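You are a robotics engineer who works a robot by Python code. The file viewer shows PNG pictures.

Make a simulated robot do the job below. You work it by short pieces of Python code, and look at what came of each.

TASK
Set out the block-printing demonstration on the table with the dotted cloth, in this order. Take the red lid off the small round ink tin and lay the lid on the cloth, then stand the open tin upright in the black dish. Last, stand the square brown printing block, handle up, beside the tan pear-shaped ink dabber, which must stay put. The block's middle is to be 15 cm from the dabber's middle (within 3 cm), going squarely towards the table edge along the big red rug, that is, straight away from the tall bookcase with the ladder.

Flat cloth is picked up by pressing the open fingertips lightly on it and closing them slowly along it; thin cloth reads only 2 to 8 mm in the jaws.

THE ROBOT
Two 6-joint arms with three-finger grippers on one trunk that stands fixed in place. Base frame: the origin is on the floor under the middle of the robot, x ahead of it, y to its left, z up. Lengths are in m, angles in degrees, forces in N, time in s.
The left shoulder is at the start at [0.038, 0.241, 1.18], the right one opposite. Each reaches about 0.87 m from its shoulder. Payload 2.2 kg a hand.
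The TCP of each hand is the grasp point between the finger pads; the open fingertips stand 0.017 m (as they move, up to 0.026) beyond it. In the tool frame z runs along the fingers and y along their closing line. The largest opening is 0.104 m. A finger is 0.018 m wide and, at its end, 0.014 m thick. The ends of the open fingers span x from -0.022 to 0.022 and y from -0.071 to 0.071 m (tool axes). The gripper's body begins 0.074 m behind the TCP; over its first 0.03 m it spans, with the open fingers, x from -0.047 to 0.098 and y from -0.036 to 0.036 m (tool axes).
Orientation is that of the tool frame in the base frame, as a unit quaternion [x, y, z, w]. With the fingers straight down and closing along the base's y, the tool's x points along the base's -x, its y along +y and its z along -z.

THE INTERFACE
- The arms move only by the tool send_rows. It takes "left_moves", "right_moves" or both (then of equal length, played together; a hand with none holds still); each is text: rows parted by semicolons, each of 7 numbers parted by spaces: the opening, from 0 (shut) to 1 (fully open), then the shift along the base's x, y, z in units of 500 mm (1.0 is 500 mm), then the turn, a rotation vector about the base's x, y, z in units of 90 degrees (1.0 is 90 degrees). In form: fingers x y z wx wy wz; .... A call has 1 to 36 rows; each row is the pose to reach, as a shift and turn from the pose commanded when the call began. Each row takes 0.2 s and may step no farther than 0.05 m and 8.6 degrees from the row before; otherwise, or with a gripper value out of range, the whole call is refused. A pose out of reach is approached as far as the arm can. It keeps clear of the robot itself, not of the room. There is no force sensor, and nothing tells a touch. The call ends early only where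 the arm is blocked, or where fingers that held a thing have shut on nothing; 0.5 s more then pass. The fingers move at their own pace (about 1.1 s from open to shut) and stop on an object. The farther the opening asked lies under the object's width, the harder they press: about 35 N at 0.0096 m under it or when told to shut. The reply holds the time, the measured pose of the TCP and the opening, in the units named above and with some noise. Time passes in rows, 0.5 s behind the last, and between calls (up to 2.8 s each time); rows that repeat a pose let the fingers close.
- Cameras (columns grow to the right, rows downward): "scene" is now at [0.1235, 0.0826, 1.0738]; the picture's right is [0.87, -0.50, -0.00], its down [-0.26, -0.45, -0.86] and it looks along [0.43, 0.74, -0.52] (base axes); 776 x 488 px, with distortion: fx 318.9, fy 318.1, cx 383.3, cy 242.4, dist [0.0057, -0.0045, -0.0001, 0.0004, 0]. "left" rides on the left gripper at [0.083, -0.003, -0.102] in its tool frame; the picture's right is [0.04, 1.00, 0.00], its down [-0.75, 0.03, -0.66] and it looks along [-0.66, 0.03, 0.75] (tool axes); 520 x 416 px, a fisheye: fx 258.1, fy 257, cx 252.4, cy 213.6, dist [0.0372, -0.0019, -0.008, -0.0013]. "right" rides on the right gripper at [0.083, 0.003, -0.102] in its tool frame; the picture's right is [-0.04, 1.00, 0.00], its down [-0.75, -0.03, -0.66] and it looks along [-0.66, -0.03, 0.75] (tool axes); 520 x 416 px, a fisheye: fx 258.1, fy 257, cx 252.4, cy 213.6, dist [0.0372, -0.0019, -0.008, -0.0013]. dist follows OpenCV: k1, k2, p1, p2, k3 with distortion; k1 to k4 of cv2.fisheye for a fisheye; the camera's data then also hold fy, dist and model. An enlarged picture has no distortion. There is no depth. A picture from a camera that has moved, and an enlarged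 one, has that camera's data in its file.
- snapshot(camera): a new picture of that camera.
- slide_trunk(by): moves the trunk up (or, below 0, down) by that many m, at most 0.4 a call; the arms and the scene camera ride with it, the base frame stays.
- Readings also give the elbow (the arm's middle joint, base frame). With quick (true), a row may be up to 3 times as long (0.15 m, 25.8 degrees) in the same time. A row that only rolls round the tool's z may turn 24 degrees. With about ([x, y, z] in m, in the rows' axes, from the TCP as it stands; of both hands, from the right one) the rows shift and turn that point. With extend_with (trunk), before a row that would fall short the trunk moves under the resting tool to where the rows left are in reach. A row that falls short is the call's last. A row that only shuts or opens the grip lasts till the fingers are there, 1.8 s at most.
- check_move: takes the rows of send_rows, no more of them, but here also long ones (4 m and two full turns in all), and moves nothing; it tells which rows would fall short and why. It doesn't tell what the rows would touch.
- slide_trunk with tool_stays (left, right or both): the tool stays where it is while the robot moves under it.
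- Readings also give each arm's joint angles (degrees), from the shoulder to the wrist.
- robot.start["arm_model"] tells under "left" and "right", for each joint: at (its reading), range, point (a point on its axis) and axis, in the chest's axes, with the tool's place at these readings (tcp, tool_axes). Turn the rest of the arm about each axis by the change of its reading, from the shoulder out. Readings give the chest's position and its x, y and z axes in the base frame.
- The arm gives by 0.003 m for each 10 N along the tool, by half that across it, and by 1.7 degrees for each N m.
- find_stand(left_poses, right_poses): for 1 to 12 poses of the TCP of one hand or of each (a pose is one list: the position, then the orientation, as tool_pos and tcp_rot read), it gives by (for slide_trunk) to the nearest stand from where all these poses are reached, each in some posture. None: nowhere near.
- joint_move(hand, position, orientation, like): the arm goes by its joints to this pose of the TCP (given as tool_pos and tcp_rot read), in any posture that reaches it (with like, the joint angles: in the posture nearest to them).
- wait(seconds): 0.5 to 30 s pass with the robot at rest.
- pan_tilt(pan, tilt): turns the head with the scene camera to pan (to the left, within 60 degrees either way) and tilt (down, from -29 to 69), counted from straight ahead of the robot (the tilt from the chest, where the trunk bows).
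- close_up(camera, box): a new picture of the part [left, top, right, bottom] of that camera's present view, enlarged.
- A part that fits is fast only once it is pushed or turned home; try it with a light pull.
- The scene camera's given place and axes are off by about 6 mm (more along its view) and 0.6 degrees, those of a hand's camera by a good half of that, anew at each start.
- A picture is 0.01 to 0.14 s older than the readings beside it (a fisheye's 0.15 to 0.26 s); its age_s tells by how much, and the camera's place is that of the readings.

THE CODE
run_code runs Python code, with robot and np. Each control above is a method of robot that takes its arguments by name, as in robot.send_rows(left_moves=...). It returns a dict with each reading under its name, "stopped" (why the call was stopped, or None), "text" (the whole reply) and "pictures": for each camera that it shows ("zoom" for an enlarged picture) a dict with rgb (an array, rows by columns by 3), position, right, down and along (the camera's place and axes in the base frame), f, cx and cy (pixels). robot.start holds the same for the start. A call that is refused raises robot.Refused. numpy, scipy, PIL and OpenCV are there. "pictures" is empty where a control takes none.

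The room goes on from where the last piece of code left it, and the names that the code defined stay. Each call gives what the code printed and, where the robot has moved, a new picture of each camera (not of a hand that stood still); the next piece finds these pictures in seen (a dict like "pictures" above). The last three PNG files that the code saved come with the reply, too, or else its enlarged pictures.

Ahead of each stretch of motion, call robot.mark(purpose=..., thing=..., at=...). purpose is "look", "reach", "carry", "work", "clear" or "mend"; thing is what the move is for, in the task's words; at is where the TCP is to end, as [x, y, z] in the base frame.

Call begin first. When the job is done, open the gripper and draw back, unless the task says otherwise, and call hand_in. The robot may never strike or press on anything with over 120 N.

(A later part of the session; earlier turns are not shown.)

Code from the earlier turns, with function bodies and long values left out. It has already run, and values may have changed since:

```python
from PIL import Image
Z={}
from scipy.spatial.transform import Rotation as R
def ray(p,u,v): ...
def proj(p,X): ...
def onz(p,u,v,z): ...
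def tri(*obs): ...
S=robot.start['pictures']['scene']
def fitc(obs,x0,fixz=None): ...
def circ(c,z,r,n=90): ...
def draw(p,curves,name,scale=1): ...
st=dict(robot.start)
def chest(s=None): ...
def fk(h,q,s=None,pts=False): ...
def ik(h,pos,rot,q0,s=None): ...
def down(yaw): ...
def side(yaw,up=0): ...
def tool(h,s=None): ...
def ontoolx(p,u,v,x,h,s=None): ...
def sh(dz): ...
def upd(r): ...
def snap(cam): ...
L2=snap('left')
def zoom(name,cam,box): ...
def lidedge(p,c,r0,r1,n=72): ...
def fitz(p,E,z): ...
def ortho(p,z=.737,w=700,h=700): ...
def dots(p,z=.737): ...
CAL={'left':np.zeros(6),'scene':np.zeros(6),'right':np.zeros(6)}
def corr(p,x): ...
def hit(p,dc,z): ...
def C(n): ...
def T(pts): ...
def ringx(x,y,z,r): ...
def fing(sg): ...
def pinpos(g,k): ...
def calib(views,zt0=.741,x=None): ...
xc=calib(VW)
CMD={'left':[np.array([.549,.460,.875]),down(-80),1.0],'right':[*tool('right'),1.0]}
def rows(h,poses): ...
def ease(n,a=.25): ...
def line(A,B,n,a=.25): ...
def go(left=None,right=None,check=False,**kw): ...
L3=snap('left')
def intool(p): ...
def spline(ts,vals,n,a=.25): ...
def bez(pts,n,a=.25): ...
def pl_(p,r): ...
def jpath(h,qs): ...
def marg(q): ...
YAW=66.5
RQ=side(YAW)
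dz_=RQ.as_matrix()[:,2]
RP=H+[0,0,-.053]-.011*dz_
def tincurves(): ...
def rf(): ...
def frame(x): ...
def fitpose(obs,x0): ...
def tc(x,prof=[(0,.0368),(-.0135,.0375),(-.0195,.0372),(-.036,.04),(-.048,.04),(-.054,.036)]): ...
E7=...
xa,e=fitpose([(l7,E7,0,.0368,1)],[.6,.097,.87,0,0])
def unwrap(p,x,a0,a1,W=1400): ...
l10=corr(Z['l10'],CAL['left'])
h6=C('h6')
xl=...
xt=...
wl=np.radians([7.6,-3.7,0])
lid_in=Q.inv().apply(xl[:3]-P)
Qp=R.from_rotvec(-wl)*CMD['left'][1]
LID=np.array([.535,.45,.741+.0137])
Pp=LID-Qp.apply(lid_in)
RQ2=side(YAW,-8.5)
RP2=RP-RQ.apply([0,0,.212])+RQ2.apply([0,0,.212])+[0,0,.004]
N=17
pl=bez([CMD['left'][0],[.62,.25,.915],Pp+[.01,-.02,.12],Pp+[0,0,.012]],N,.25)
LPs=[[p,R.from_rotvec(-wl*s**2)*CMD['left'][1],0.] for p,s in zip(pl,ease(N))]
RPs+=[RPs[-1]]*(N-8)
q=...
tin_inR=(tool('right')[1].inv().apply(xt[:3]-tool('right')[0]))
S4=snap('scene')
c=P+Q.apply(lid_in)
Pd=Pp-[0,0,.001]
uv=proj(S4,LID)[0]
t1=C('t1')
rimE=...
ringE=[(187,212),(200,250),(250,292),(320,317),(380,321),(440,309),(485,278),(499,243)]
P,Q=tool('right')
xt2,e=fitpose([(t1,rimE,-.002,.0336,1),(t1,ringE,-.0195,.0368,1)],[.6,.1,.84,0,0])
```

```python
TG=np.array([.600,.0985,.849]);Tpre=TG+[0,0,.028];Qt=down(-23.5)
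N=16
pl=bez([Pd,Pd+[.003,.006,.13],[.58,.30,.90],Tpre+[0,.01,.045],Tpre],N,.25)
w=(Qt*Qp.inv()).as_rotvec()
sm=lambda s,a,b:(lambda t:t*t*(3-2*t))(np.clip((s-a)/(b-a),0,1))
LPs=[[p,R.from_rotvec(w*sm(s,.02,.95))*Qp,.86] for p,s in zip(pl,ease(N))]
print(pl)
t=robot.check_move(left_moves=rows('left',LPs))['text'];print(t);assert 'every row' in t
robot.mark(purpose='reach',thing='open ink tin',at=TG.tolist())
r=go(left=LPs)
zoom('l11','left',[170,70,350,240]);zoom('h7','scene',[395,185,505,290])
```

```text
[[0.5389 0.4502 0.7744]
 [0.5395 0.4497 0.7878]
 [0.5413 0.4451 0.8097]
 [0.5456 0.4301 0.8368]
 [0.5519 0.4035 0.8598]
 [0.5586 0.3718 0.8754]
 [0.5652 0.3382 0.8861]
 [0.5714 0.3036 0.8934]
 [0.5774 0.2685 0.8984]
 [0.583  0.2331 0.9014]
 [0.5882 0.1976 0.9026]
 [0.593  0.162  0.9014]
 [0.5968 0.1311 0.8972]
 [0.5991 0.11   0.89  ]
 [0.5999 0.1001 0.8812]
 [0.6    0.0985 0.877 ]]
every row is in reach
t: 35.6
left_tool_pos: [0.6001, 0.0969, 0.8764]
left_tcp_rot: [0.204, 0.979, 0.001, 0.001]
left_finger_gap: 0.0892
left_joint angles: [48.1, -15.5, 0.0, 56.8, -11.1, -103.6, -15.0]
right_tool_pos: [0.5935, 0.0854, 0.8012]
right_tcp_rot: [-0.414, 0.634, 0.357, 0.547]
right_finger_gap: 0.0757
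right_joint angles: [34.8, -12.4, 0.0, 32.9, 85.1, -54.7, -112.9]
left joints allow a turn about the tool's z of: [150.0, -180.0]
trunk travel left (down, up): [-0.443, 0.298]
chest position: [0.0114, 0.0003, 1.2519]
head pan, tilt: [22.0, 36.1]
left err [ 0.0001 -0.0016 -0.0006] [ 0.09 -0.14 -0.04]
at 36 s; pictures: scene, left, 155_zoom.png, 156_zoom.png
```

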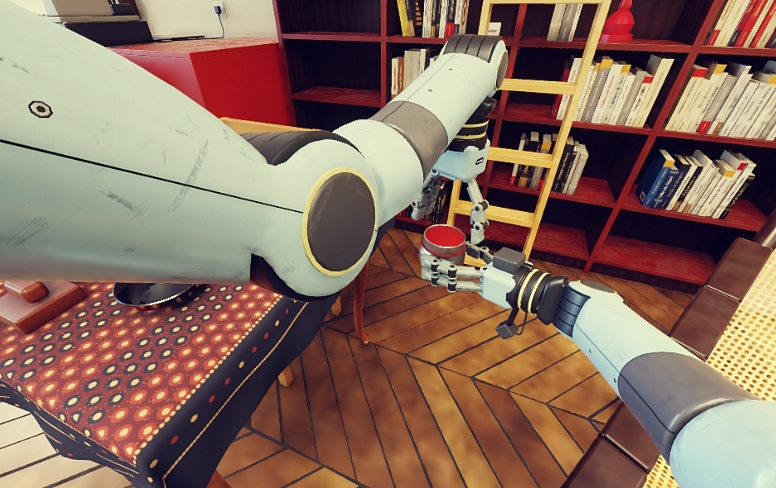

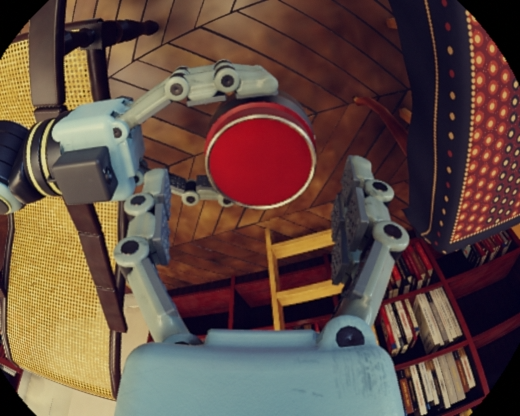

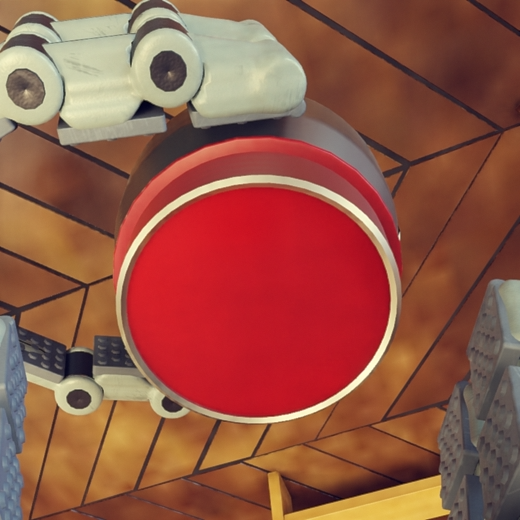

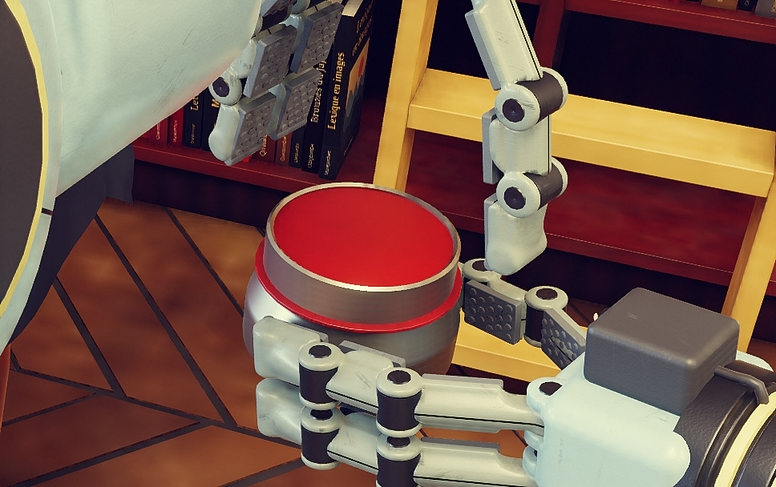

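```python
l11=corr(Z['l11'],CAL['left'])
E11=[(116,296),(126,250),(160,205),(210,180),(262,175),(315,184),(360,210),(392,255),(401,300),(390,348),(355,392),(305,417),(255,423),(200,414),(150,381),(124,340)]
for z in(.837,.839,.841,.843): print(z,fitz(l11,E11,z),fitz(t1,rimE,z))
x,e=fitpose([(l11,E11,0,.0341,1),(l11,[(115,245),(135,197),(180,157),(260,136),(330,152),(375,190),(398,235)],-.0165,.0372,1),(t1,rimE,0,.0341,.4),(t1,ringE,-.0175,.0372,.4)],[.6,.1,.84,0,0]);print(x,np.degrees(x[3:]),e)
# dish
dS=corr(Z['dish'],CAL['scene']+xc[31:37]);dL=corr(Z['lall'],CAL['left']+xc[13:19]);dL2=corr(L2,CAL['left']);dL3=corr(L3,CAL['left'])
rs=[(115,235),(150,172),(250,120),(380,103),(520,122),(620,172),(656,238),(620,310),(520,357),(380,374),(250,355),(150,303)];rl=[(65,322),(85,268),(135,246),(185,268),(204,315),(185,372),(135,398),(85,376)]
print('rim',fitc([(dS,rs),(dL,rl)],[.385,.54,.77,.07]))
print('floor',fitc([(dS,[(237,320),(270,272),(380,242),(490,266),(536,320)]),(dL,[(93,322),(131,281),(169,320),(131,362)])],[.385,.54,.745,.04]))
for z in(.744,.746,.748): print(z,fitz(dL2,[(59,22),(65,46),(88,57),(112,50),(128,30),(133,8)],z),fitz(dL3,[(15,50),(25,70),(47,75),(72,60),(88,30),(90,10)],z),fitz(dS,[(237,320),(270,272),(380,242),(490,266),(536,320)],z))
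```

```text
0.837 (array([0.6026, 0.1003, 0.0348]), np.float64(0.00021)) (array([0.6036, 0.1008, 0.0348]), np.float64(0.00028))
0.839 (array([0.6015, 0.1006, 0.0343]), np.float64(0.00021)) (array([0.6007, 0.1004, 0.0346]), np.float64(0.00028))
0.841 (array([0.6003, 0.101 , 0.0338]), np.float64(0.00021)) (array([0.5978, 0.0999, 0.0344]), np.float64(0.00028))
0.843 (array([0.5992, 0.1014, 0.0333]), np.float64(0.00021)) (array([0.5949, 0.0995, 0.0341]), np.float64(0.00027))
[ 0.601   0.1004  0.8394  0.0245 -0.0119] [ 1.4042 -0.6835] 0.0008009589564535458
rim (array([0.3915, 0.5409, 0.7727, 0.0693]), np.float64(0.003199693485497243))
floor (array([0.3914, 0.5397, 0.7454, 0.0393]), np.float64(0.0010588516389951272))
0.744 (array([0.3867, 0.5389, 0.0413]), np.float64(0.00015)) (array([0.3937, 0.5308, 0.0359]), np.float64(0.00129)) (array([0.3929, 0.5415, 0.0395]), np.float64(0.0001))
0.746 (array([0.3896, 0.5375, 0.0391]), np.float64(0.00023)) (array([0.3913, 0.5395, 0.0403]), np.float64(0.00012)) (array([0.3913, 0.5387, 0.0392]), np.float64(0.0001))
0.748 (array([0.3891, 0.5389, 0.0406]), np.float64(0.00015)) (array([0.3931, 0.5395, 0.0398]), np.float64(0.00012)) (array([0.3897, 0.536 , 0.039 ]), np.float64(0.0001))
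at 36 s; pictures: none, as the robot has not moved
```

```python
Qg=R.from_rotvec(np.radians([1.0,-.5,0]))*Qt;TG=np.array([.601,.101,.8485])
robot.mark(purpose='reach',thing='open ink tin',at=TG.tolist())
ps=line(CMD['left'],[TG,Qg,.84],4,.3)+[[TG,Qg,.74],[TG,Qg,.64],[TG,Qg,0.]]
r=go(left=ps)
zoom('l12','left',[140,70,390,300]);zoom('h8','scene',[395,185,505,290]);zoom('r9','right',[130,90,400,300])
```

```text
t: 38.1
left_tool_pos: [0.6009, 0.1011, 0.8474]
left_tcp_rot: [0.206, 0.979, 0.009, 0.001]
left_finger_gap: 0.0682
left_joint angles: [47.2, -15.0, 0.0, 53.3, -11.8, -98.9, -14.8]
right_tool_pos: [0.5934, 0.0854, 0.8014]
right_tcp_rot: [-0.415, 0.632, 0.358, 0.547]
right_finger_gap: 0.0757
right_joint angles: [34.8, -12.4, 0.0, 33.0, 85.1, -54.7, -112.9]
left joints allow a turn about the tool's z of: [150.0, -180.0]
trunk travel left (down, up): [-0.443, 0.298]
chest position: [0.0114, 0.0003, 1.2518]
head pan, tilt: [22.0, 36.1]
left err [-0.0001  0.0001 -0.0011] [-0.01  0.18 -0.26]
at 38 s; pictures: scene, left, 159_zoom.png, 160_zoom.png, 161_zoom.png
```

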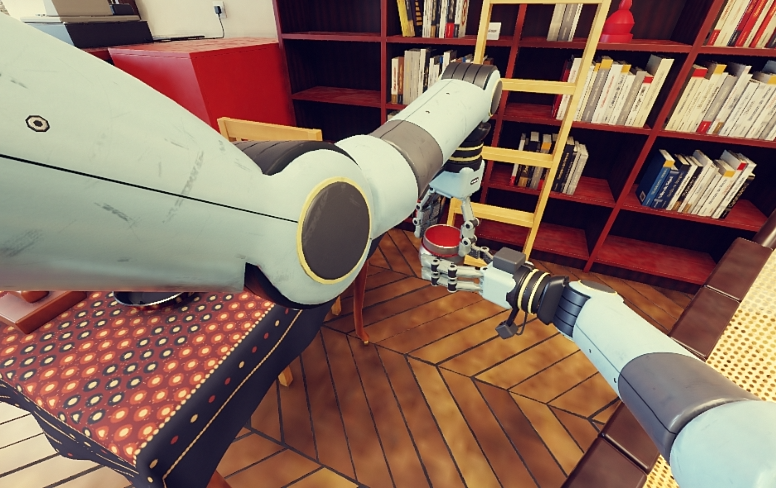

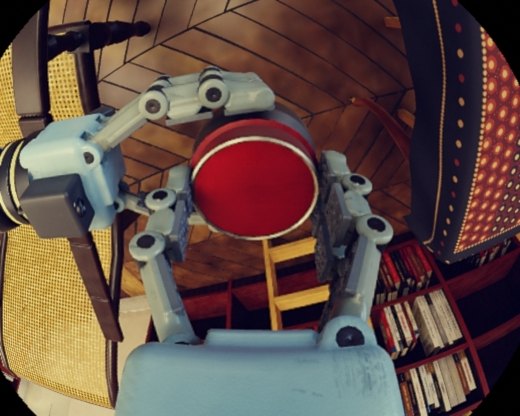

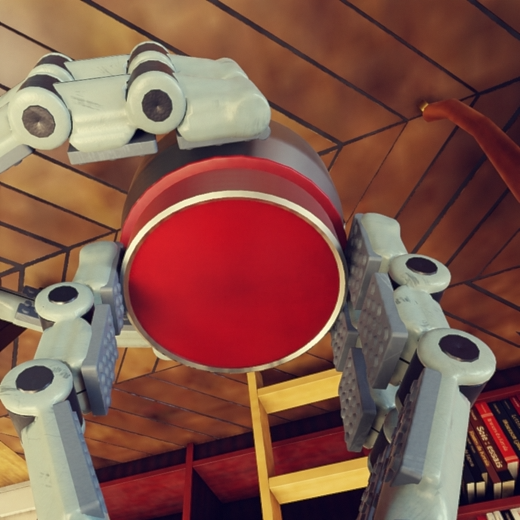

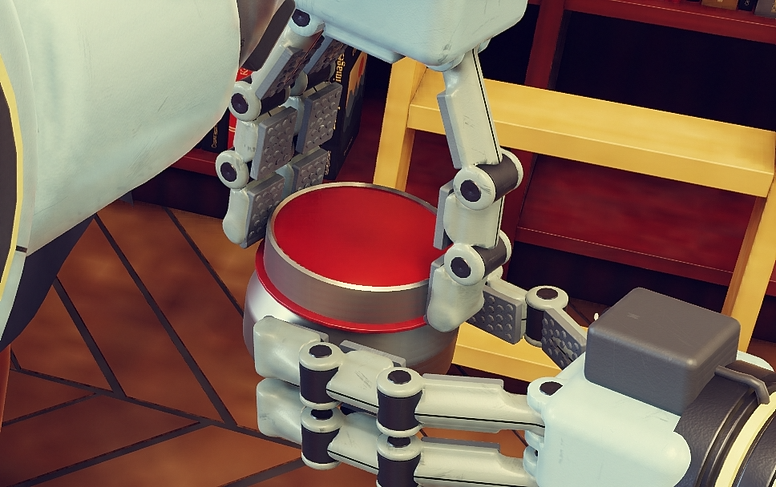

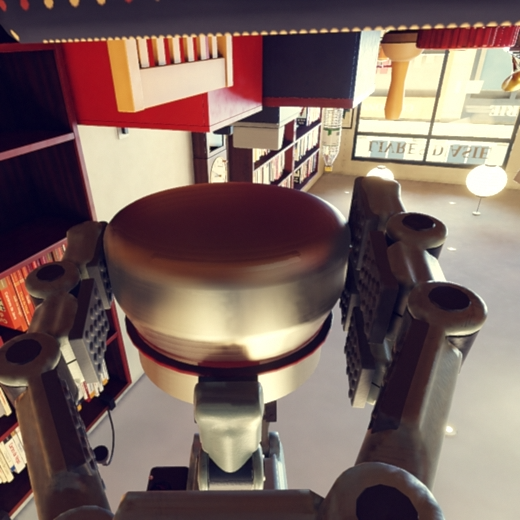

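```python
DP=np.array([.391,.5395,.8055]);Dpre=DP+[0,0,.022]
Qd=R.from_rotvec(np.radians([-.3,.15,0]))*down(-35)
N=20
pl=bez([TG,TG+.14*dz_+[0,0,.012],[.58,.44,.868],DP+[.03,-.015,.065],DP+[0,0,.07],Dpre],N,.3)
w=(Qd*Qg.inv()).as_rotvec()
LPs=[[p,R.from_rotvec(w*s)*Qg,0.] for p,s in zip(pl,ease(N,.3))]
q=st['left_joint angles']
for a in LPs: q,e=ik('left',a[0],a[1],q);print(a[0],q,e,round(np.hypot(*(a[0]-DP)[:2]),3))
t=robot.check_move(left_moves=rows('left',LPs))['text'];print(t);assert 'every row' in t
assert all(a[0][2]>.843 or np.hypot(*(a[0]-DP)[:2])<.015 for a in LPs)
robot.mark(purpose='clear',thing='open ink tin',at=RP2.tolist())
r=go(right=[[RP2,RQ2,.78],[RP2,RQ2,1.0]])
assert st['left_finger_gap']>.06 and st['right_finger_gap']>.1
robot.mark(purpose='carry',thing='open ink tin',at=DP.tolist())
r=go(left=LPs)
S5=snap('scene');L5=snap('left')
zoom('l13','left',[130,30,390,280]);zoom('d1','scene',[85,220,225,325])
```

```text
[0.6023 0.104  0.8488] [ 47.2 -14.7   0.   53.5 -11.5 -99.1 -15. ] 0.0 0.484
[0.6057 0.113  0.8496] [ 47.7 -13.7   0.   53.1 -10.7 -99.  -15.7] 0.0 0.477
[0.6102 0.1285 0.8509] [ 48.3 -12.    0.   52.7  -9.3 -99.1 -16.9] 0.0 0.466
[0.6144 0.1507 0.8526] [ 48.7  -9.6   0.   52.8  -7.6 -99.4 -18.8] 0.0 0.448
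[0.6164 0.1797 0.8546] [  48.6   -6.7    0.    54.    -5.5 -100.2  -21.4] 0.0 0.425
[0.6145 0.2152 0.8568] [  47.7   -3.     0.    56.3   -2.9 -101.6  -24.4] 0.0 0.394
[0.6076 0.2534 0.859 ] [  46.2    1.1    0.    59.6    0.2 -103.3  -27.5] 0.0 0.359
[0.5966 0.2906 0.861 ] [  44.2    5.3    0.    63.3    3.6 -105.1  -30.2] 0.0 0.323
[0.582  0.3266 0.8627] [  41.8    9.8    0.    67.1    7.4 -106.8  -32.5] 0.0 0.286
[0.5643 0.3611 0.8642] [  39.1   14.5    0.    70.9   11.8 -108.2  -34.3] 0.0 0.249
[0.5438 0.3942 0.8655] [  36.1   19.5    0.    74.6   16.8 -109.2  -35.5] 0.0 0.211
[0.5208 0.4255 0.8665] [  32.6   24.8    0.    78.2   22.5 -109.6  -36.2] 0.0 0.173
[0.4956 0.455  0.8671] [  28.5   30.6    0.    81.7   28.9 -109.1  -36.2] 0.0 0.134
[0.4681 0.4825 0.8669] [  23.7   37.     0.    84.9   35.9 -107.4  -35.7] 0.0 0.096
[0.4412 0.5057 0.8653] [  18.3   43.3    0.    87.7   43.  -104.5  -34.9] 0.0 0.06
[0.418  0.523  0.8615] [  13.    48.8    0.    89.6   48.9 -100.7  -34.1] 0.0 0.032
[0.4003 0.5343 0.8533] [  8.3  52.6   0.   90.6  52.9 -96.7 -33.9] 0.0 0.011
[0.3923 0.5388 0.8403] [  6.1  53.2   0.   90.1  53.5 -94.2 -34.6] 0.0 0.001
[0.3911 0.5395 0.8307] [  5.8  52.3   0.   89.2  52.6 -93.3 -35.6] 0.0 0.0
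[0.391  0.5395 0.8275] [  5.8  52.    0.   88.8  52.2 -93.  -35.9] 0.0 0.0
every row is in reach
t: 39.3
left_tool_pos: [0.6002, 0.1001, 0.8462]
left_tcp_rot: [0.205, 0.979, 0.008, 0.002]
left_finger_gap: 0.0682
left_joint angles: [47.2, -15.0, 0.0, 53.2, -11.7, -98.9, -14.8]
right_tool_pos: [0.5937, 0.0851, 0.8013]
right_tcp_rot: [-0.413, 0.633, 0.357, 0.548]
right_finger_gap: 0.1032
right_joint angles: [34.9, -12.3, 0.0, 32.7, 85.3, -54.7, -113.0]
right joints allow a turn about the tool's z of: [280.0, -60.0]
trunk travel left (down, up): [-0.443, 0.298]
chest position: [0.0114, 0.0004, 1.2518]
head pan, tilt: [22.0, 36.1]
right err [-0.001   0.0003  0.0016] [ 0.21 -0.13 -0.29]
t: 43.7
left_tool_pos: [0.3907, 0.5389, 0.8269]
left_tcp_rot: [0.3, 0.954, -0.002, 0.0]
left_finger_gap: 0.0682
left_joint angles: [5.7, 52.0, 0.0, 89.1, 52.1, -93.1, -35.5]
right_tool_pos: [0.5935, 0.0855, 0.8013]
right_tcp_rot: [-0.414, 0.634, 0.357, 0.548]
right_finger_gap: 0.1032
right_joint angles: [34.9, -12.3, 0.0, 32.7, 85.3, -54.7, -113.0]
left joints allow a turn about the tool's z of: [130.0, -200.0]
trunk travel left (down, up): [-0.443, 0.298]
chest position: [0.0112, 0.0007, 1.2518]
head pan, tilt: [22.0, 36.1]
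left err [-0.0003 -0.0006 -0.0006] [ 0.08 -0.08  0.09]
at 44 s; pictures: scene, right, left, 168_zoom.png, 169_zoom.png
```

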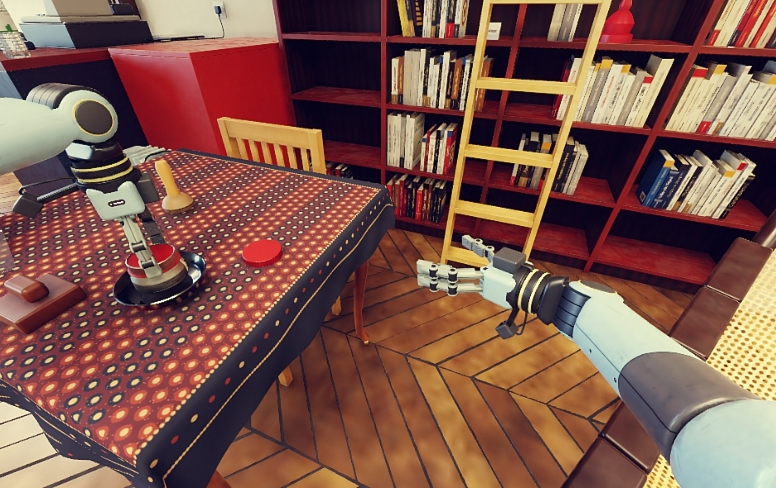

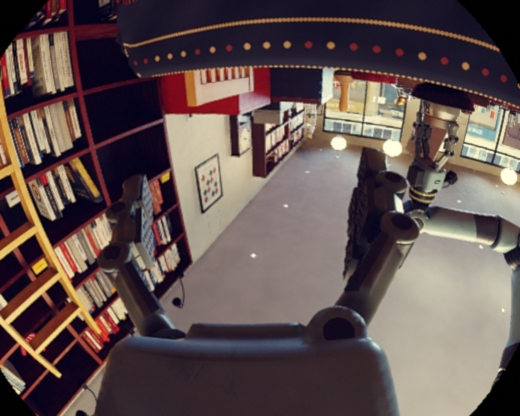

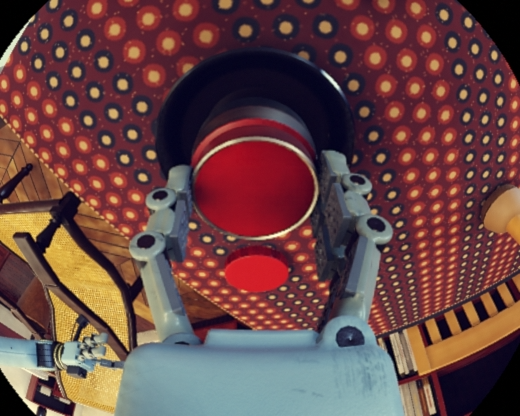

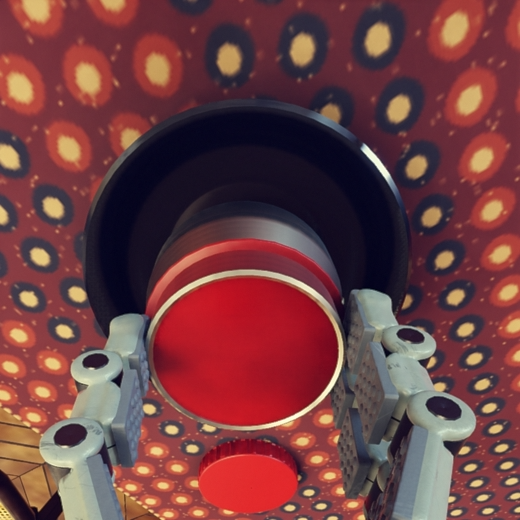

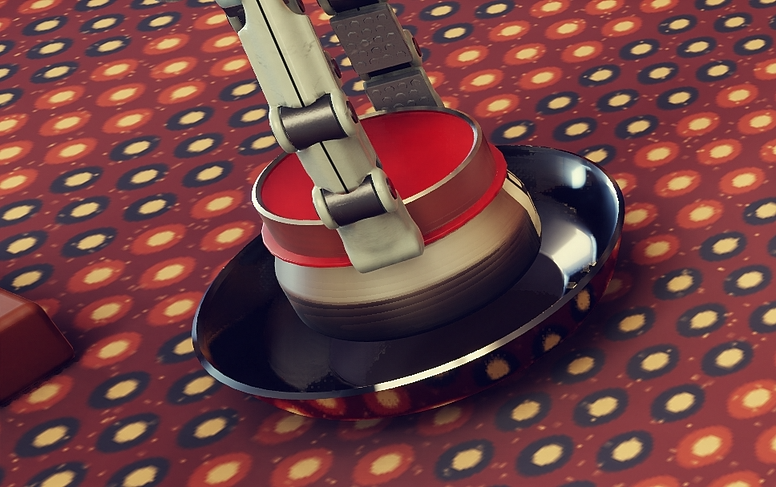

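```python
l13=corr(Z['l13'],CAL['left']);d1=C('d1')
rim13=[(84,250),(95,200),(130,145),(190,108),(245,99),(310,110),(370,148),(402,200),(412,255),(404,300),(90,300)]
rimd=[(192,340),(205,295),(235,257),(203,372),(250,395),(330,399),(420,381),(520,335),(590,278),(625,210),(605,168),(560,149),(510,145)]
print(fitz(l13,rim13,.773),fitz(d1,rimd,.773))
T13=[(146,350),(160,308),(200,278),(245,269),(290,277),(330,305),(345,350),(330,393),(290,423),(245,431),(200,422),(160,392)]
Td=[(252,195),(265,168),(280,155),(270,218),(310,225),(420,197),(460,168),(480,132),(460,111),(410,108)]
print(fitz(l13,T13,.819),fitz(d1,Td,.819))
```

```text
(array([0.3907, 0.541 , 0.0694]), np.float64(0.00017)) (array([0.3933, 0.5365, 0.0695]), np.float64(0.00026))
(array([0.3922, 0.5389, 0.035 ]), np.float64(0.0001)) (array([0.3938, 0.5359, 0.0342]), np.float64(0.00029))
at 44 s; pictures: none, as the robot has not moved
```

```python
zoom('ldab','left',[440,150,520,270])
DP=np.array([.3907,.5403,.8045])
robot.mark(purpose='carry',thing='open ink tin',at=DP.tolist())
r=go(left=line(CMD['left'],[DP,Qd,0.],5,.4))
zoom('d2','scene',[85,220,225,325])
robot.mark(purpose='clear',thing='open ink tin',at=DP.tolist())
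r=go(left=[[DP,Qd,.68],[DP,Qd,.84]])
zoom('d3','scene',[85,220,225,325])
```

```text
t: 44.9
left_tool_pos: [0.3914, 0.539, 0.807]
left_tcp_rot: [0.299, 0.954, -0.001, 0.001]
left_finger_gap: 0.0682
left_joint angles: [5.9, 49.5, 0.0, 86.6, 49.4, -91.5, -37.4]
right_tool_pos: [0.5931, 0.084, 0.8007]
right_tcp_rot: [-0.414, 0.633, 0.357, 0.548]
right_finger_gap: 0.1037
right_joint angles: [34.9, -12.3, 0.0, 32.7, 85.3, -54.7, -113.0]
left joints allow a turn about the tool's z of: [130.0, -210.0]
trunk travel left (down, up): [-0.443, 0.298]
chest position: [0.0087, -0.0003, 1.2524]
head pan, tilt: [22.0, 36.1]
left err [ 0.0007 -0.0013  0.0025] [ 0.16 -0.22  0.2 ]
t: 45.9
left_tool_pos: [0.3912, 0.5394, 0.8057]
left_tcp_rot: [0.299, 0.954, -0.001, 0.0]
left_finger_gap: 0.0873
left_joint angles: [6.0, 49.2, 0.0, 86.2, 49.1, -91.5, -37.8]
right_tool_pos: [0.5936, 0.0841, 0.8004]
right_tcp_rot: [-0.414, 0.633, 0.357, 0.548]
right_finger_gap: 0.1037
right_joint angles: [34.9, -12.3, 0.0, 32.7, 85.3, -54.7, -113.0]
left joints allow a turn about the tool's z of: [130.0, -210.0]
trunk travel left (down, up): [-0.443, 0.298]
chest position: [0.0107, 0.0006, 1.2522]
head pan, tilt: [22.0, 36.1]
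left err [ 0.0005 -0.0009  0.0012] [ 0.19 -0.12  0.2 ]
at 46 s; pictures: scene, left, 171_zoom.png, 173_zoom.png, 175_zoom.png
```

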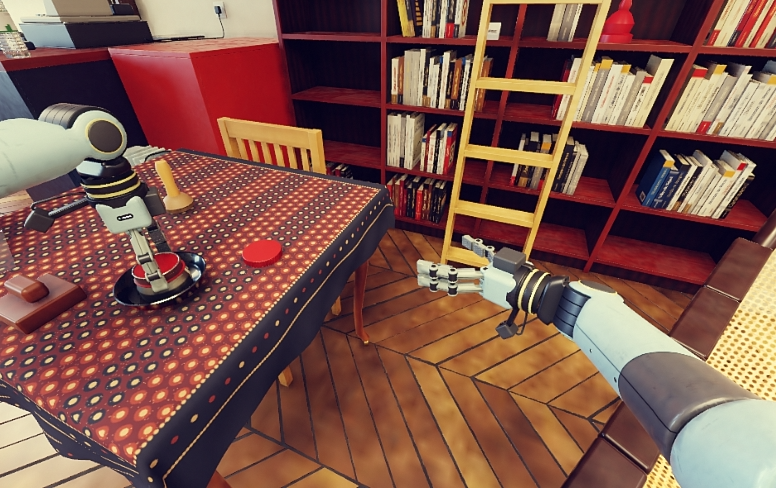

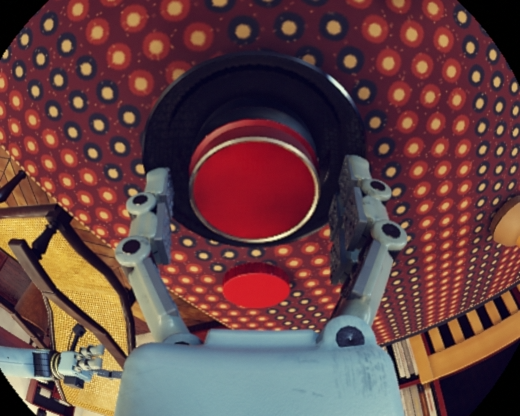

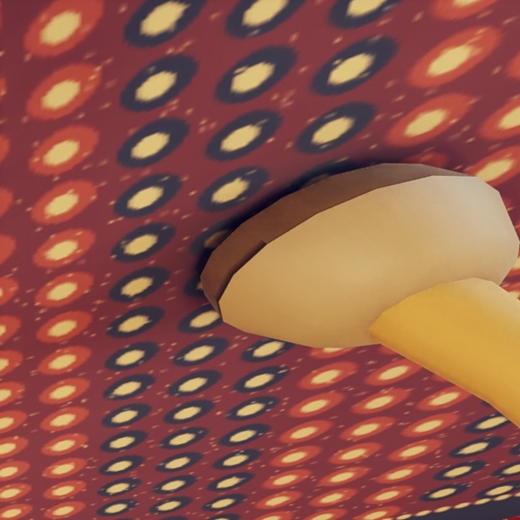

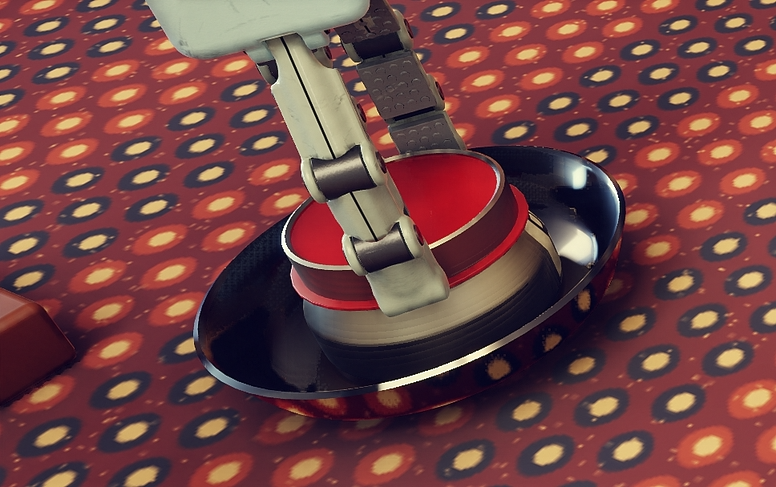

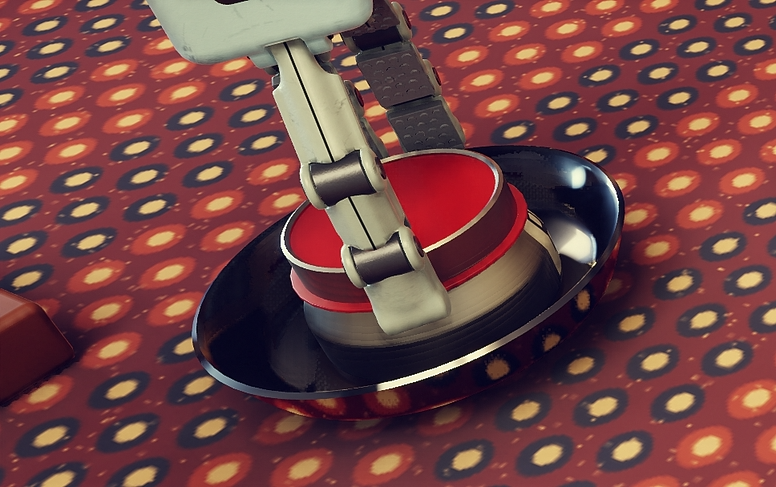

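```python
dabS=corr(Z['dab'],CAL['scene']+xc[31:37]);dabL=corr(Z['ldab'],CAL['left'])
dab=fitc([(dabS,[(273,380),(290,400),(350,415),(420,410),(450,397),(458,385)]),(dabL,[(219,305),(233,275),(268,242),(310,217),(370,190),(440,177),(478,178),(505,205),(228,325)])],[.61,.77,.755,.034]);print('dabber',dab)
DAB=dab[0][:2]
o,d=ray(dabS,380,92);t=((DAB-o[:2])@d[:2])/(d[:2]@d[:2]);print('dab top',o+t*d)
bS=corr(Z['blk'],CAL['scene']+xc[31:37])
for a,b in [((248,333),(306,116)),((573,255),(265,255)),((161,204),(416,121)),((458,139),(360,259))]: print('top corner',tri((bS,*a),(dL,*b)))
for a,b in [((345,163),(328,171)),((413,150),(316,208)),((293,99),(390,173)),((356,88),(376,209))]: print('handle top',tri((bS,*a),(dL,*b)))
s0=corr(S,CAL['scene']+xc[31:37]);s2=corr(Z['s2'],CAL['scene']+xc[31:37])
print('sign foot',onz(s2,100,269,.741),onz(s2,251,259,.741),onz(s2,254,167,.741))
o,d=ray(s0,275,74);print('sign top',o+d*(.895-o[1])/d[1])
def tilt(th,yaw=0): return R.from_euler('z',yaw,degrees=True)*R.from_euler('x',th,degrees=True)*down(-90)
BT=np.array([DAB[0]-.15,DAB[1],.79])
for th in(20,25,30,35,40):
    print(th,'pick',ik('left',np.array([.283,.695,.795]),tilt(th),[0,60,0,70,70,-70,-100]))
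    for yaw in(0,-20): print('   ',yaw,ik('left',BT+[0,-.008,.005],tilt(th,yaw),[40,40,0,30,30,-70,-120]))
```

```text
dabber (array([0.615 , 0.7734, 0.7538, 0.0353]), np.float64(0.0018214008132155374))
dab top [0.6148 0.7736 0.8602]
top corner (array([0.2395, 0.6556, 0.7681]), [0.0004, 0.0004])
top corner (array([0.3245, 0.6528, 0.7693]), [0.0, 0.0])
top corner (array([0.239 , 0.7397, 0.7678]), [0.0008, 0.0008])
top corner (array([0.3242, 0.7406, 0.7671]), [0.0, 0.0])
handle top (array([0.2715, 0.6703, 0.801 ]), [0.0019, 0.0019])
handle top (array([0.291 , 0.6716, 0.7994]), [0.0003, 0.0003])
handle top (array([0.2713, 0.7164, 0.8008]), [0.0025, 0.0025])
handle top (array([0.2904, 0.7187, 0.7987]), [0.001, 0.001])
sign foot [0.2216 0.8984 0.741 ] [0.3234 0.8617 0.741 ] [0.3892 1.0632 0.741 ]
sign top [0.3133 0.895  1.0328]
20 pick (array([-26. ,  74.2,   0. ,  85.9,  53.4, -61.3, -83.3]), 0.0)
    0 (array([  54.2,   42. ,    0. ,   10.5,    8.8,  -57.2, -126.7]), 0.0114)
    -20 (array([  52.9,   43.5,    0. ,   10.5,   17. ,  -53.8, -150.7]), 0.0017)
25 pick (array([-25.3,  72. ,   0. ,  88.3,  44.8, -64.2, -78.9]), 0.0)
    0 (array([  53.9,   40.7,    0. ,   10.5,    3.1,  -55.2, -122.6]), 0.0049)
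    -20 (array([  39.3,   44. ,    0. ,   30. ,   19. ,  -58.2, -142.1]), 0.0)
30 pick (array([-24.1,  69. ,   0. ,  90.2,  36.2, -67.7, -76.1]), 0.0)
    0 (array([  50.2,   39.6,    0. ,   15.8,   -1.2,  -55.9, -117.6]), 0.0)
    -20 (array([  32.7,   44.1,    0. ,   38.6,   16.7,  -57.3, -135.8]), 0.0)
35 pick (array([-22.6,  65.5,   0. ,  91.6,  27.6, -71.4, -74.5]), 0.0)
    0 (array([  43. ,   38.9,    0. ,   26.3,   -3.9,  -58.8, -112.3]), 0.0)
    -20 (array([  28.1,   43.8,    0. ,   44.2,   12.7,  -55.5, -130. ]), 0.0)
40 pick (array([-21.1,  61.7,   0. ,  92.4,  19.1, -74.7, -73.8]), 0.0)
    0 (array([  39.6,   37.9,    0. ,   30.6,   -9. ,  -59. , -107.5]), 0.0)
    -20 (array([  24.7,   43.3,    0. ,   48. ,    7.3,  -53.5, -124.3]), 0.0)
at 46 s; pictures: none, as the robot has not moved
```

```python
Qb=tilt(35);zb=Qb.as_matrix()[:,2]
BC=np.array([.2818,.697,.7845]);BG=BC-.025*zb;Bpre=BG-.04*zb;print(BG,Bpre)
N=15
pl=bez([DP,DP+[0,0,.085],DP+[-.02,.02,.075],Bpre-.04*zb,Bpre],N,.25)
w=(Qb*Qd.inv()).as_rotvec();print(np.degrees(np.linalg.norm(w)))
rs_=np.r_[0,0,ease(N-2,.25)]
LPs=[[p,R.from_rotvec(w*a)*Qd,.84-.29*sm(s,.35,.95)] for p,s,a in zip(pl,ease(N),rs_)]
q=st['left_joint angles']
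for a in LPs: q,e=ik('left',a[0],a[1],q);print(a[0],round(a[2],2),q,e,fk('left',q,None,True)[2][3].round(2))
t=robot.check_move(left_moves=rows('left',LPs))['text'];print(t);assert 'every row' in t
robot.mark(purpose='look',thing='printing block and ink dabber',at=DP.tolist())
robot.pan_tilt(pan=58,tilt=31)
robot.mark(purpose='reach',thing='printing block',at=BG.tolist())
r=go(left=LPs)
S6=snap('scene');L6=snap('left')
uv=proj(S6,BC)[0];zoom('b1','scene',[int(uv[0]-50),int(uv[1]-45),int(uv[0]+50),int(uv[1]+35)]);zoom('l14','left',[150,70,370,280])
```

```text
[0.2818 0.6827 0.805 ] [0.2818 0.6597 0.8377]
64.56240369371413
[0.3907 0.5403 0.8071] 0.84 [  6.   49.5   0.   86.2  49.6 -91.6 -37.9] 0.0 [0.08 0.5  1.03]
[0.3906 0.5404 0.8149] 0.84 [  5.9  50.4   0.   87.1  50.6 -92.1 -37.2] 0.0 [0.08 0.51 1.04]
[0.3899 0.5411 0.8278] 0.84 [  5.9  51.8   0.   88.8  51.5 -93.4 -36.8] 0.0 [0.07 0.51 1.04]
[0.3871 0.5438 0.8454] 0.84 [  5.8  53.7   0.   91.2  52.  -95.6 -37.6] 0.0 [0.07 0.52 1.05]
[0.3794 0.551  0.8614] 0.84 [  4.8  56.3   0.   93.8  52.1 -97.3 -39.8] 0.0 [0.07 0.53 1.06]
[0.3668 0.5628 0.87  ] 0.84 [  2.1  59.4   0.   96.3  51.9 -97.2 -43.3] 0.0 [0.06 0.54 1.08]
[0.3527 0.576  0.8724] 0.82 [ -1.8  62.9   0.   98.3  51.6 -95.4 -46.6] 0.0 [0.05 0.55 1.09]
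[0.3387 0.5895 0.8717] 0.77 [ -6.6  66.7   0.  100.1  51.2 -92.4 -49.4] 0.0 [0.04 0.56 1.11]
[0.325  0.603  0.8691] 0.71 [-12.3  71.1   0.  101.7  50.8 -88.1 -51.4] 0.0 [0.03 0.57 1.14]
[0.3118 0.6167 0.865 ] 0.64 [-19.2  76.3   0.  103.1  50.4 -82.6 -52.2] 0.0 [0.03 0.57 1.16]
[0.2994 0.6306 0.8594] 0.59 [-28.1  83.4   0.  104.   50.2 -75.1 -50.8] 0.0 [0.04 0.58 1.2 ]
[0.2892 0.6436 0.8523] 0.56 [-36.9  90.    0.  104.2  48.5 -68.2 -48.3] 0.0011 [0.05 0.58 1.23]
[0.2837 0.653  0.8453] 0.55 [-39.5  90.    0.  104.   44.2 -66.8 -49.6] 0.0008 [0.05 0.58 1.23]
[0.2819 0.6582 0.8398] 0.55 [-36.4  84.6   0.  103.7  39.1 -69.6 -55. ] 0.0 [0.03 0.58 1.21]
[0.2818 0.6597 0.8377] 0.55 [-35.   82.4   0.  103.4  37.2 -70.8 -57.3] 0.0 [0.03 0.58 1.2 ]
left hand would fall short: row 12, 13 (row 12: the arm can't take that pose from this posture; short by 0.012 m and 4.0 degrees; another posture of the arm reaches the last pose; with extend_with the robot looks for a place from which the rows are in reach)
Traceback (most recent call last):
  File "code46", line 11, in <module>
    t=robot.check_move(left_moves=rows('left',LPs))['text'];print(t);assert 'every row' in t
                                                                            ^^^^^^^^^^^^^^^^
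AssertionError
at 46 s; pictures: scene
```

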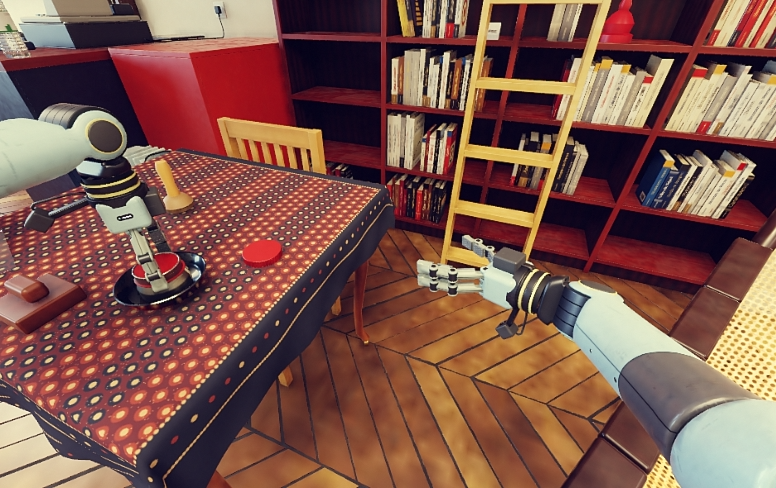

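```python
Bpre=BG+[0,-.04,.02]
N=15
pl=bez([DP,DP+[0,0,.07],DP+[-.015,.01,.055],Bpre+[0,-.05,.012],Bpre],N,.25)
rs_=np.r_[0,0,0,ease(N-5,.2),1,1]
LPs=[[p,R.from_rotvec(w*a)*Qd,.84-.29*sm(s,.35,.95)] for p,s,a in zip(pl,ease(N),rs_)]
q=st['left_joint angles']
for a in LPs:
    q,e=ik('left',a[0],a[1],q);hw=a[2]*.052
    tips=a[0]+a[1].apply([[x,y,.023] for x,y in[(-.009,-hw),(.009,-hw),(-.009,-hw-.015),(.009,-hw-.015),(-.022,hw),(.022,hw),(-.022,hw+.015),(.022,hw+.015)]])
    cl=np.hypot(np.maximum(np.hypot(*(tips-DP)[:,:2].T)-.037,0),np.maximum(tips[:,2]-.798,0)).min()
    print(a[0],round(a[2],2),q,e,'tin clearance %.3f low %.3f'%(cl,tips[:,2].min()))
t=robot.check_move(left_moves=rows('left',LPs))['text'];print(t)
```

```text
[0.3907 0.5403 0.8068] 0.84 [  6.   49.4   0.   86.1  49.6 -91.5 -37.9] 0.0 tin clearance 0.008 low 0.783
[0.3906 0.5404 0.8137] 0.84 [  5.9  50.3   0.   87.   50.5 -92.  -37.3] 0.0 tin clearance 0.008 low 0.790
[0.3899 0.5408 0.8252] 0.84 [  5.6  51.8   0.   88.4  52.1 -92.7 -36.2] 0.0 tin clearance 0.009 low 0.802
[0.3863 0.5428 0.8406] 0.84 [  5.1  53.9   0.   90.7  53.2 -94.1 -36.1] 0.0 tin clearance 0.021 low 0.817
[0.3752 0.5491 0.8516] 0.84 [  3.3  56.3   0.   93.8  52.6 -95.5 -38.8] 0.0 tin clearance 0.030 low 0.826
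[0.3604 0.5578 0.8531] 0.84 [  0.2  58.1   0.   96.7  50.2 -95.8 -43.2] 0.0 tin clearance 0.031 low 0.826
[0.3458 0.5669 0.851 ] 0.82 [ -3.3  59.8   0.   99.2  47.3 -95.1 -47.5] 0.0 tin clearance 0.029 low 0.823
[0.3319 0.5765 0.8476] 0.77 [ -7.3  61.5   0.  101.6  44.1 -93.8 -51.6] 0.0 tin clearance 0.026 low 0.819
[0.3185 0.5868 0.8436] 0.71 [-11.7  63.4   0.  103.7  40.7 -91.7 -55.4] 0.0 tin clearance 0.028 low 0.815
[0.3061 0.5979 0.8392] 0.64 [-16.4  65.4   0.  105.4  37.  -89.  -58.6] 0.0 tin clearance 0.035 low 0.811
[0.2949 0.6104 0.8346] 0.59 [-21.2  67.5   0.  106.6  33.  -85.7 -61.5] 0.0 tin clearance 0.048 low 0.805
[0.2867 0.6234 0.8303] 0.56 [-25.4  69.5   0.  106.7  30.1 -82.3 -63.2] 0.0 tin clearance 0.062 low 0.799
[0.2829 0.6338 0.8273] 0.55 [-27.5  71.    0.  105.8  29.7 -79.7 -63.5] 0.0 tin clearance 0.072 low 0.796
[0.2819 0.6404 0.8255] 0.55 [-28.1  71.7   0.  104.7  30.2 -78.3 -63.5] 0.0 tin clearance 0.078 low 0.794
[0.2818 0.6427 0.825 ] 0.55 [-28.2  71.9   0.  104.3  30.3 -77.8 -63.6] 0.0 tin clearance 0.080 low 0.794
every row is in reach
at 46 s; pictures: scene
```

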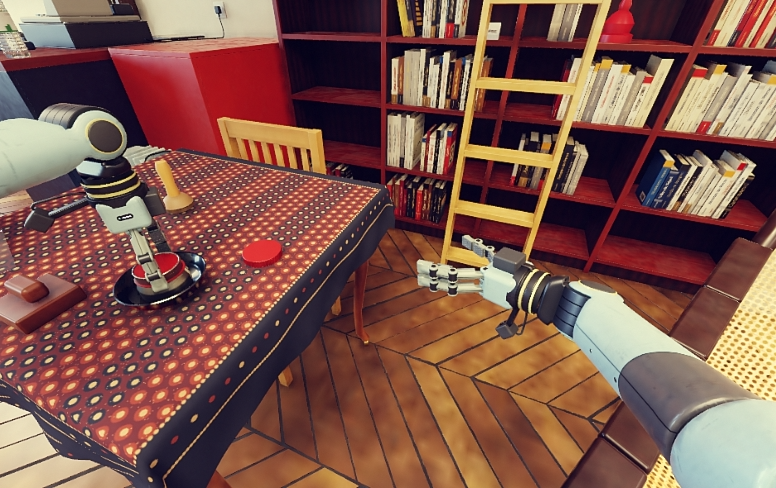

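```python
robot.mark(purpose='look',thing='printing block and ink dabber',at=DP.tolist())
robot.pan_tilt(pan=58,tilt=31)
robot.mark(purpose='reach',thing='printing block',at=BG.tolist())
r=go(left=LPs)
S6=snap('scene');L6=snap('left')
uv=proj(S6,BC)[0];zoom('b1','scene',[int(uv[0]-50),int(uv[1]-45),int(uv[0]+50),int(uv[1]+35)]);zoom('l14','left',[150,70,370,280])
def box(c,hx,hy,z): return np.array([[c[0]+a*hx,c[1]+b*hy,z] for a,b in[(-1,-1),(1,-1),(1,1),(-1,1),(-1,-1)]])
draw(corr(Z['l14'],CAL['left']),[box(BC,.0435,.0435,.768),box(BC,.0135,.0275,.796),box(BC,.01,.024,.80)],'a.png',1.5);Image.fromarray(Z['b1']['rgb']).save('b.png')
```

```text
t: 50.6
left_tool_pos: [0.2818, 0.6441, 0.8262]
left_tcp_rot: [0.676, 0.674, 0.21, -0.211]
left_finger_gap: 0.0576
left_joint angles: [-29.1, 73.4, 0.0, 104.4, 31.6, -76.8, -62.8]
right_tool_pos: [0.5935, 0.0842, 0.8004]
right_tcp_rot: [-0.414, 0.633, 0.357, 0.548]
right_finger_gap: 0.1037
right_joint angles: [34.9, -12.3, 0.0, 32.7, 85.3, -54.7, -113.0]
left joints allow a turn about the tool's z of: [110.0, -230.0]
trunk travel left (down, up): [-0.443, 0.298]
chest position: [0.0107, 0.0006, 1.2521]
head pan, tilt: [57.9, 31.1]
left err [0.     0.0014 0.0012] [-0.36  0.13 -0.13]
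at 51 s; pictures: scene, left, a.png, b.png
```

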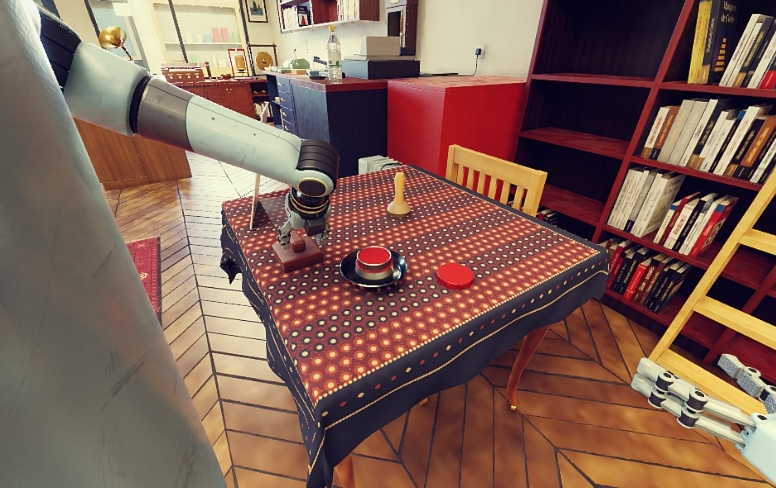

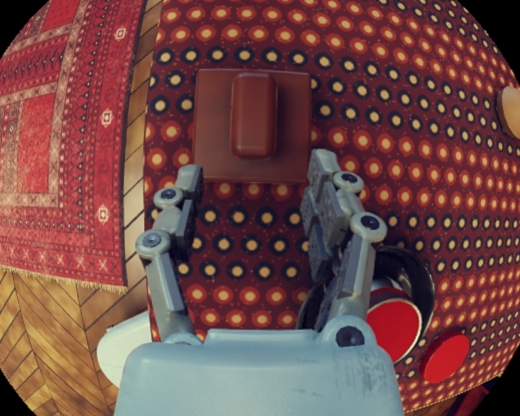

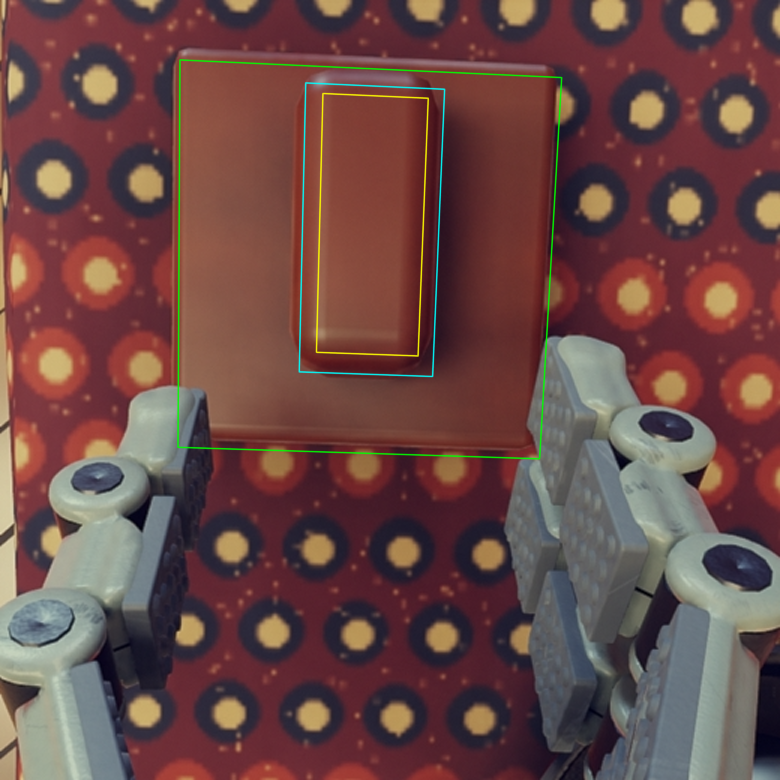

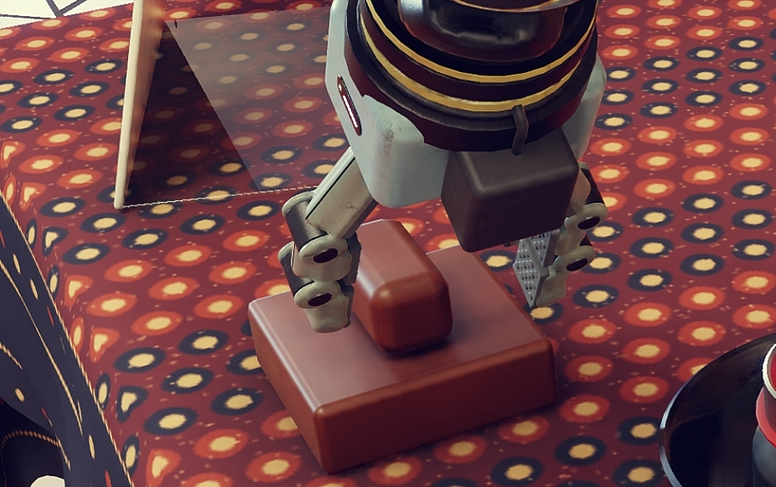

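```python
BC=np.array([.2803,.6985,.784]);BG=BC-.025*zb
robot.mark(purpose='reach',thing='printing block',at=BG.tolist())
r=go(left=line(CMD['left'],[BG,Qb,.48],5,.35)+[[BG,Qb,.36],[BG,Qb,.24],[BG,Qb,0.]])
zoom('b2','scene',[int(uv[0]-50),int(uv[1]-45),int(uv[0]+50),int(uv[1]+35)]);zoom('l15','left',[150,70,370,280])
BP=BG+[DAB[0]-.15-BC[0],DAB[1]-BC[1],0];print(BP)
N=16
pl=bez([BG,BG+[0,0,.05],BP+[0,0,.06],BP+[0,0,.008]],N,.3)
LPs=[[p,Qb,0.] for p in pl]
q=st['left_joint angles']
for a in LPs: q,e=ik('left',a[0],a[1],q);print(a[0],q,e)
go(left=LPs+[[BP-[0,0,.003],Qb,0.]],check=True)
```

```text
t: 53.2
left_tool_pos: [0.2792, 0.6832, 0.8041]
left_tcp_rot: [0.673, 0.675, 0.213, -0.213]
left_finger_gap: 0.0307
left_joint angles: [-26.2, 69.1, 0.0, 95.6, 29.5, -72.0, -69.7]
right_tool_pos: [0.5935, 0.0843, 0.8004]
right_tcp_rot: [-0.414, 0.633, 0.357, 0.548]
right_finger_gap: 0.1041
right_joint angles: [34.9, -12.3, 0.0, 32.7, 85.3, -54.7, -113.0]
left joints allow a turn about the tool's z of: [100.0, -240.0]
trunk travel left (down, up): [-0.443, 0.298]
chest position: [0.0107, 0.0008, 1.2521]
head pan, tilt: [57.9, 31.1]
left err [-0.0011 -0.001  -0.0004] [ 0.08 -0.05  0.15]
[0.465  0.7591 0.8045]
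[0.2804 0.6842 0.8066] [-26.1  69.4   0.   95.5  29.9 -72.  -69.9] 0.0
[0.2821 0.6849 0.8127] [-26.8  71.1   0.   96.1  31.2 -71.8 -69. ] 0.0
[0.2881 0.6873 0.8211] [-26.1  72.2   0.   96.   32.5 -72.2 -69.4] 0.0
[0.2995 0.6919 0.8295] [-22.7  71.1   0.   94.7  32.6 -73.9 -72.4] 0.0
[0.3159 0.6986 0.8367] [-16.7  67.9   0.   92.1  31.1 -76.5 -77.8] 0.0
[0.3342 0.706  0.8418] [ -9.8  63.9   0.   88.5  28.4 -78.9 -83.8] 0.0
[0.353  0.7136 0.845 ] [ -3.1  60.    0.   84.3  25.2 -80.6 -89.4] 0.0
[0.3719 0.7213 0.8467] [  3.4  56.3   0.   79.6  21.6 -81.4 -94.5] 0.0
[0.3908 0.729  0.8469] [  9.7  52.9   0.   74.3  17.8 -81.2 -99.2] 0.0
[0.4098 0.7367 0.8456] [  15.9   49.8    0.    68.2   13.9  -80.1 -103.3] 0.0
[0.4285 0.7443 0.8424] [  22.2   46.8    0.    61.1    9.9  -77.9 -106.8] 0.0
[0.4454 0.7511 0.8366] [  28.3   44.2    0.    53.3    6.   -74.7 -109.6] 0.0
[0.4572 0.7559 0.829 ] [  33.2   42.2    0.    46.1    2.8  -71.1 -111.2] 0.0
[0.4633 0.7584 0.8207] [  36.4   40.9    0.    40.6    0.6  -68.  -111.8] 0.0
[0.4649 0.7591 0.8146] [  37.7   40.3    0.    37.8   -0.4  -66.3 -111.9] 0.0
[0.465  0.7591 0.8125] [  38.    40.1    0.    37.1   -0.7  -65.7 -111.9] 0.0
every row is in reach
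at 53 s; pictures: scene, left, 189_zoom.png, 190_zoom.png
```

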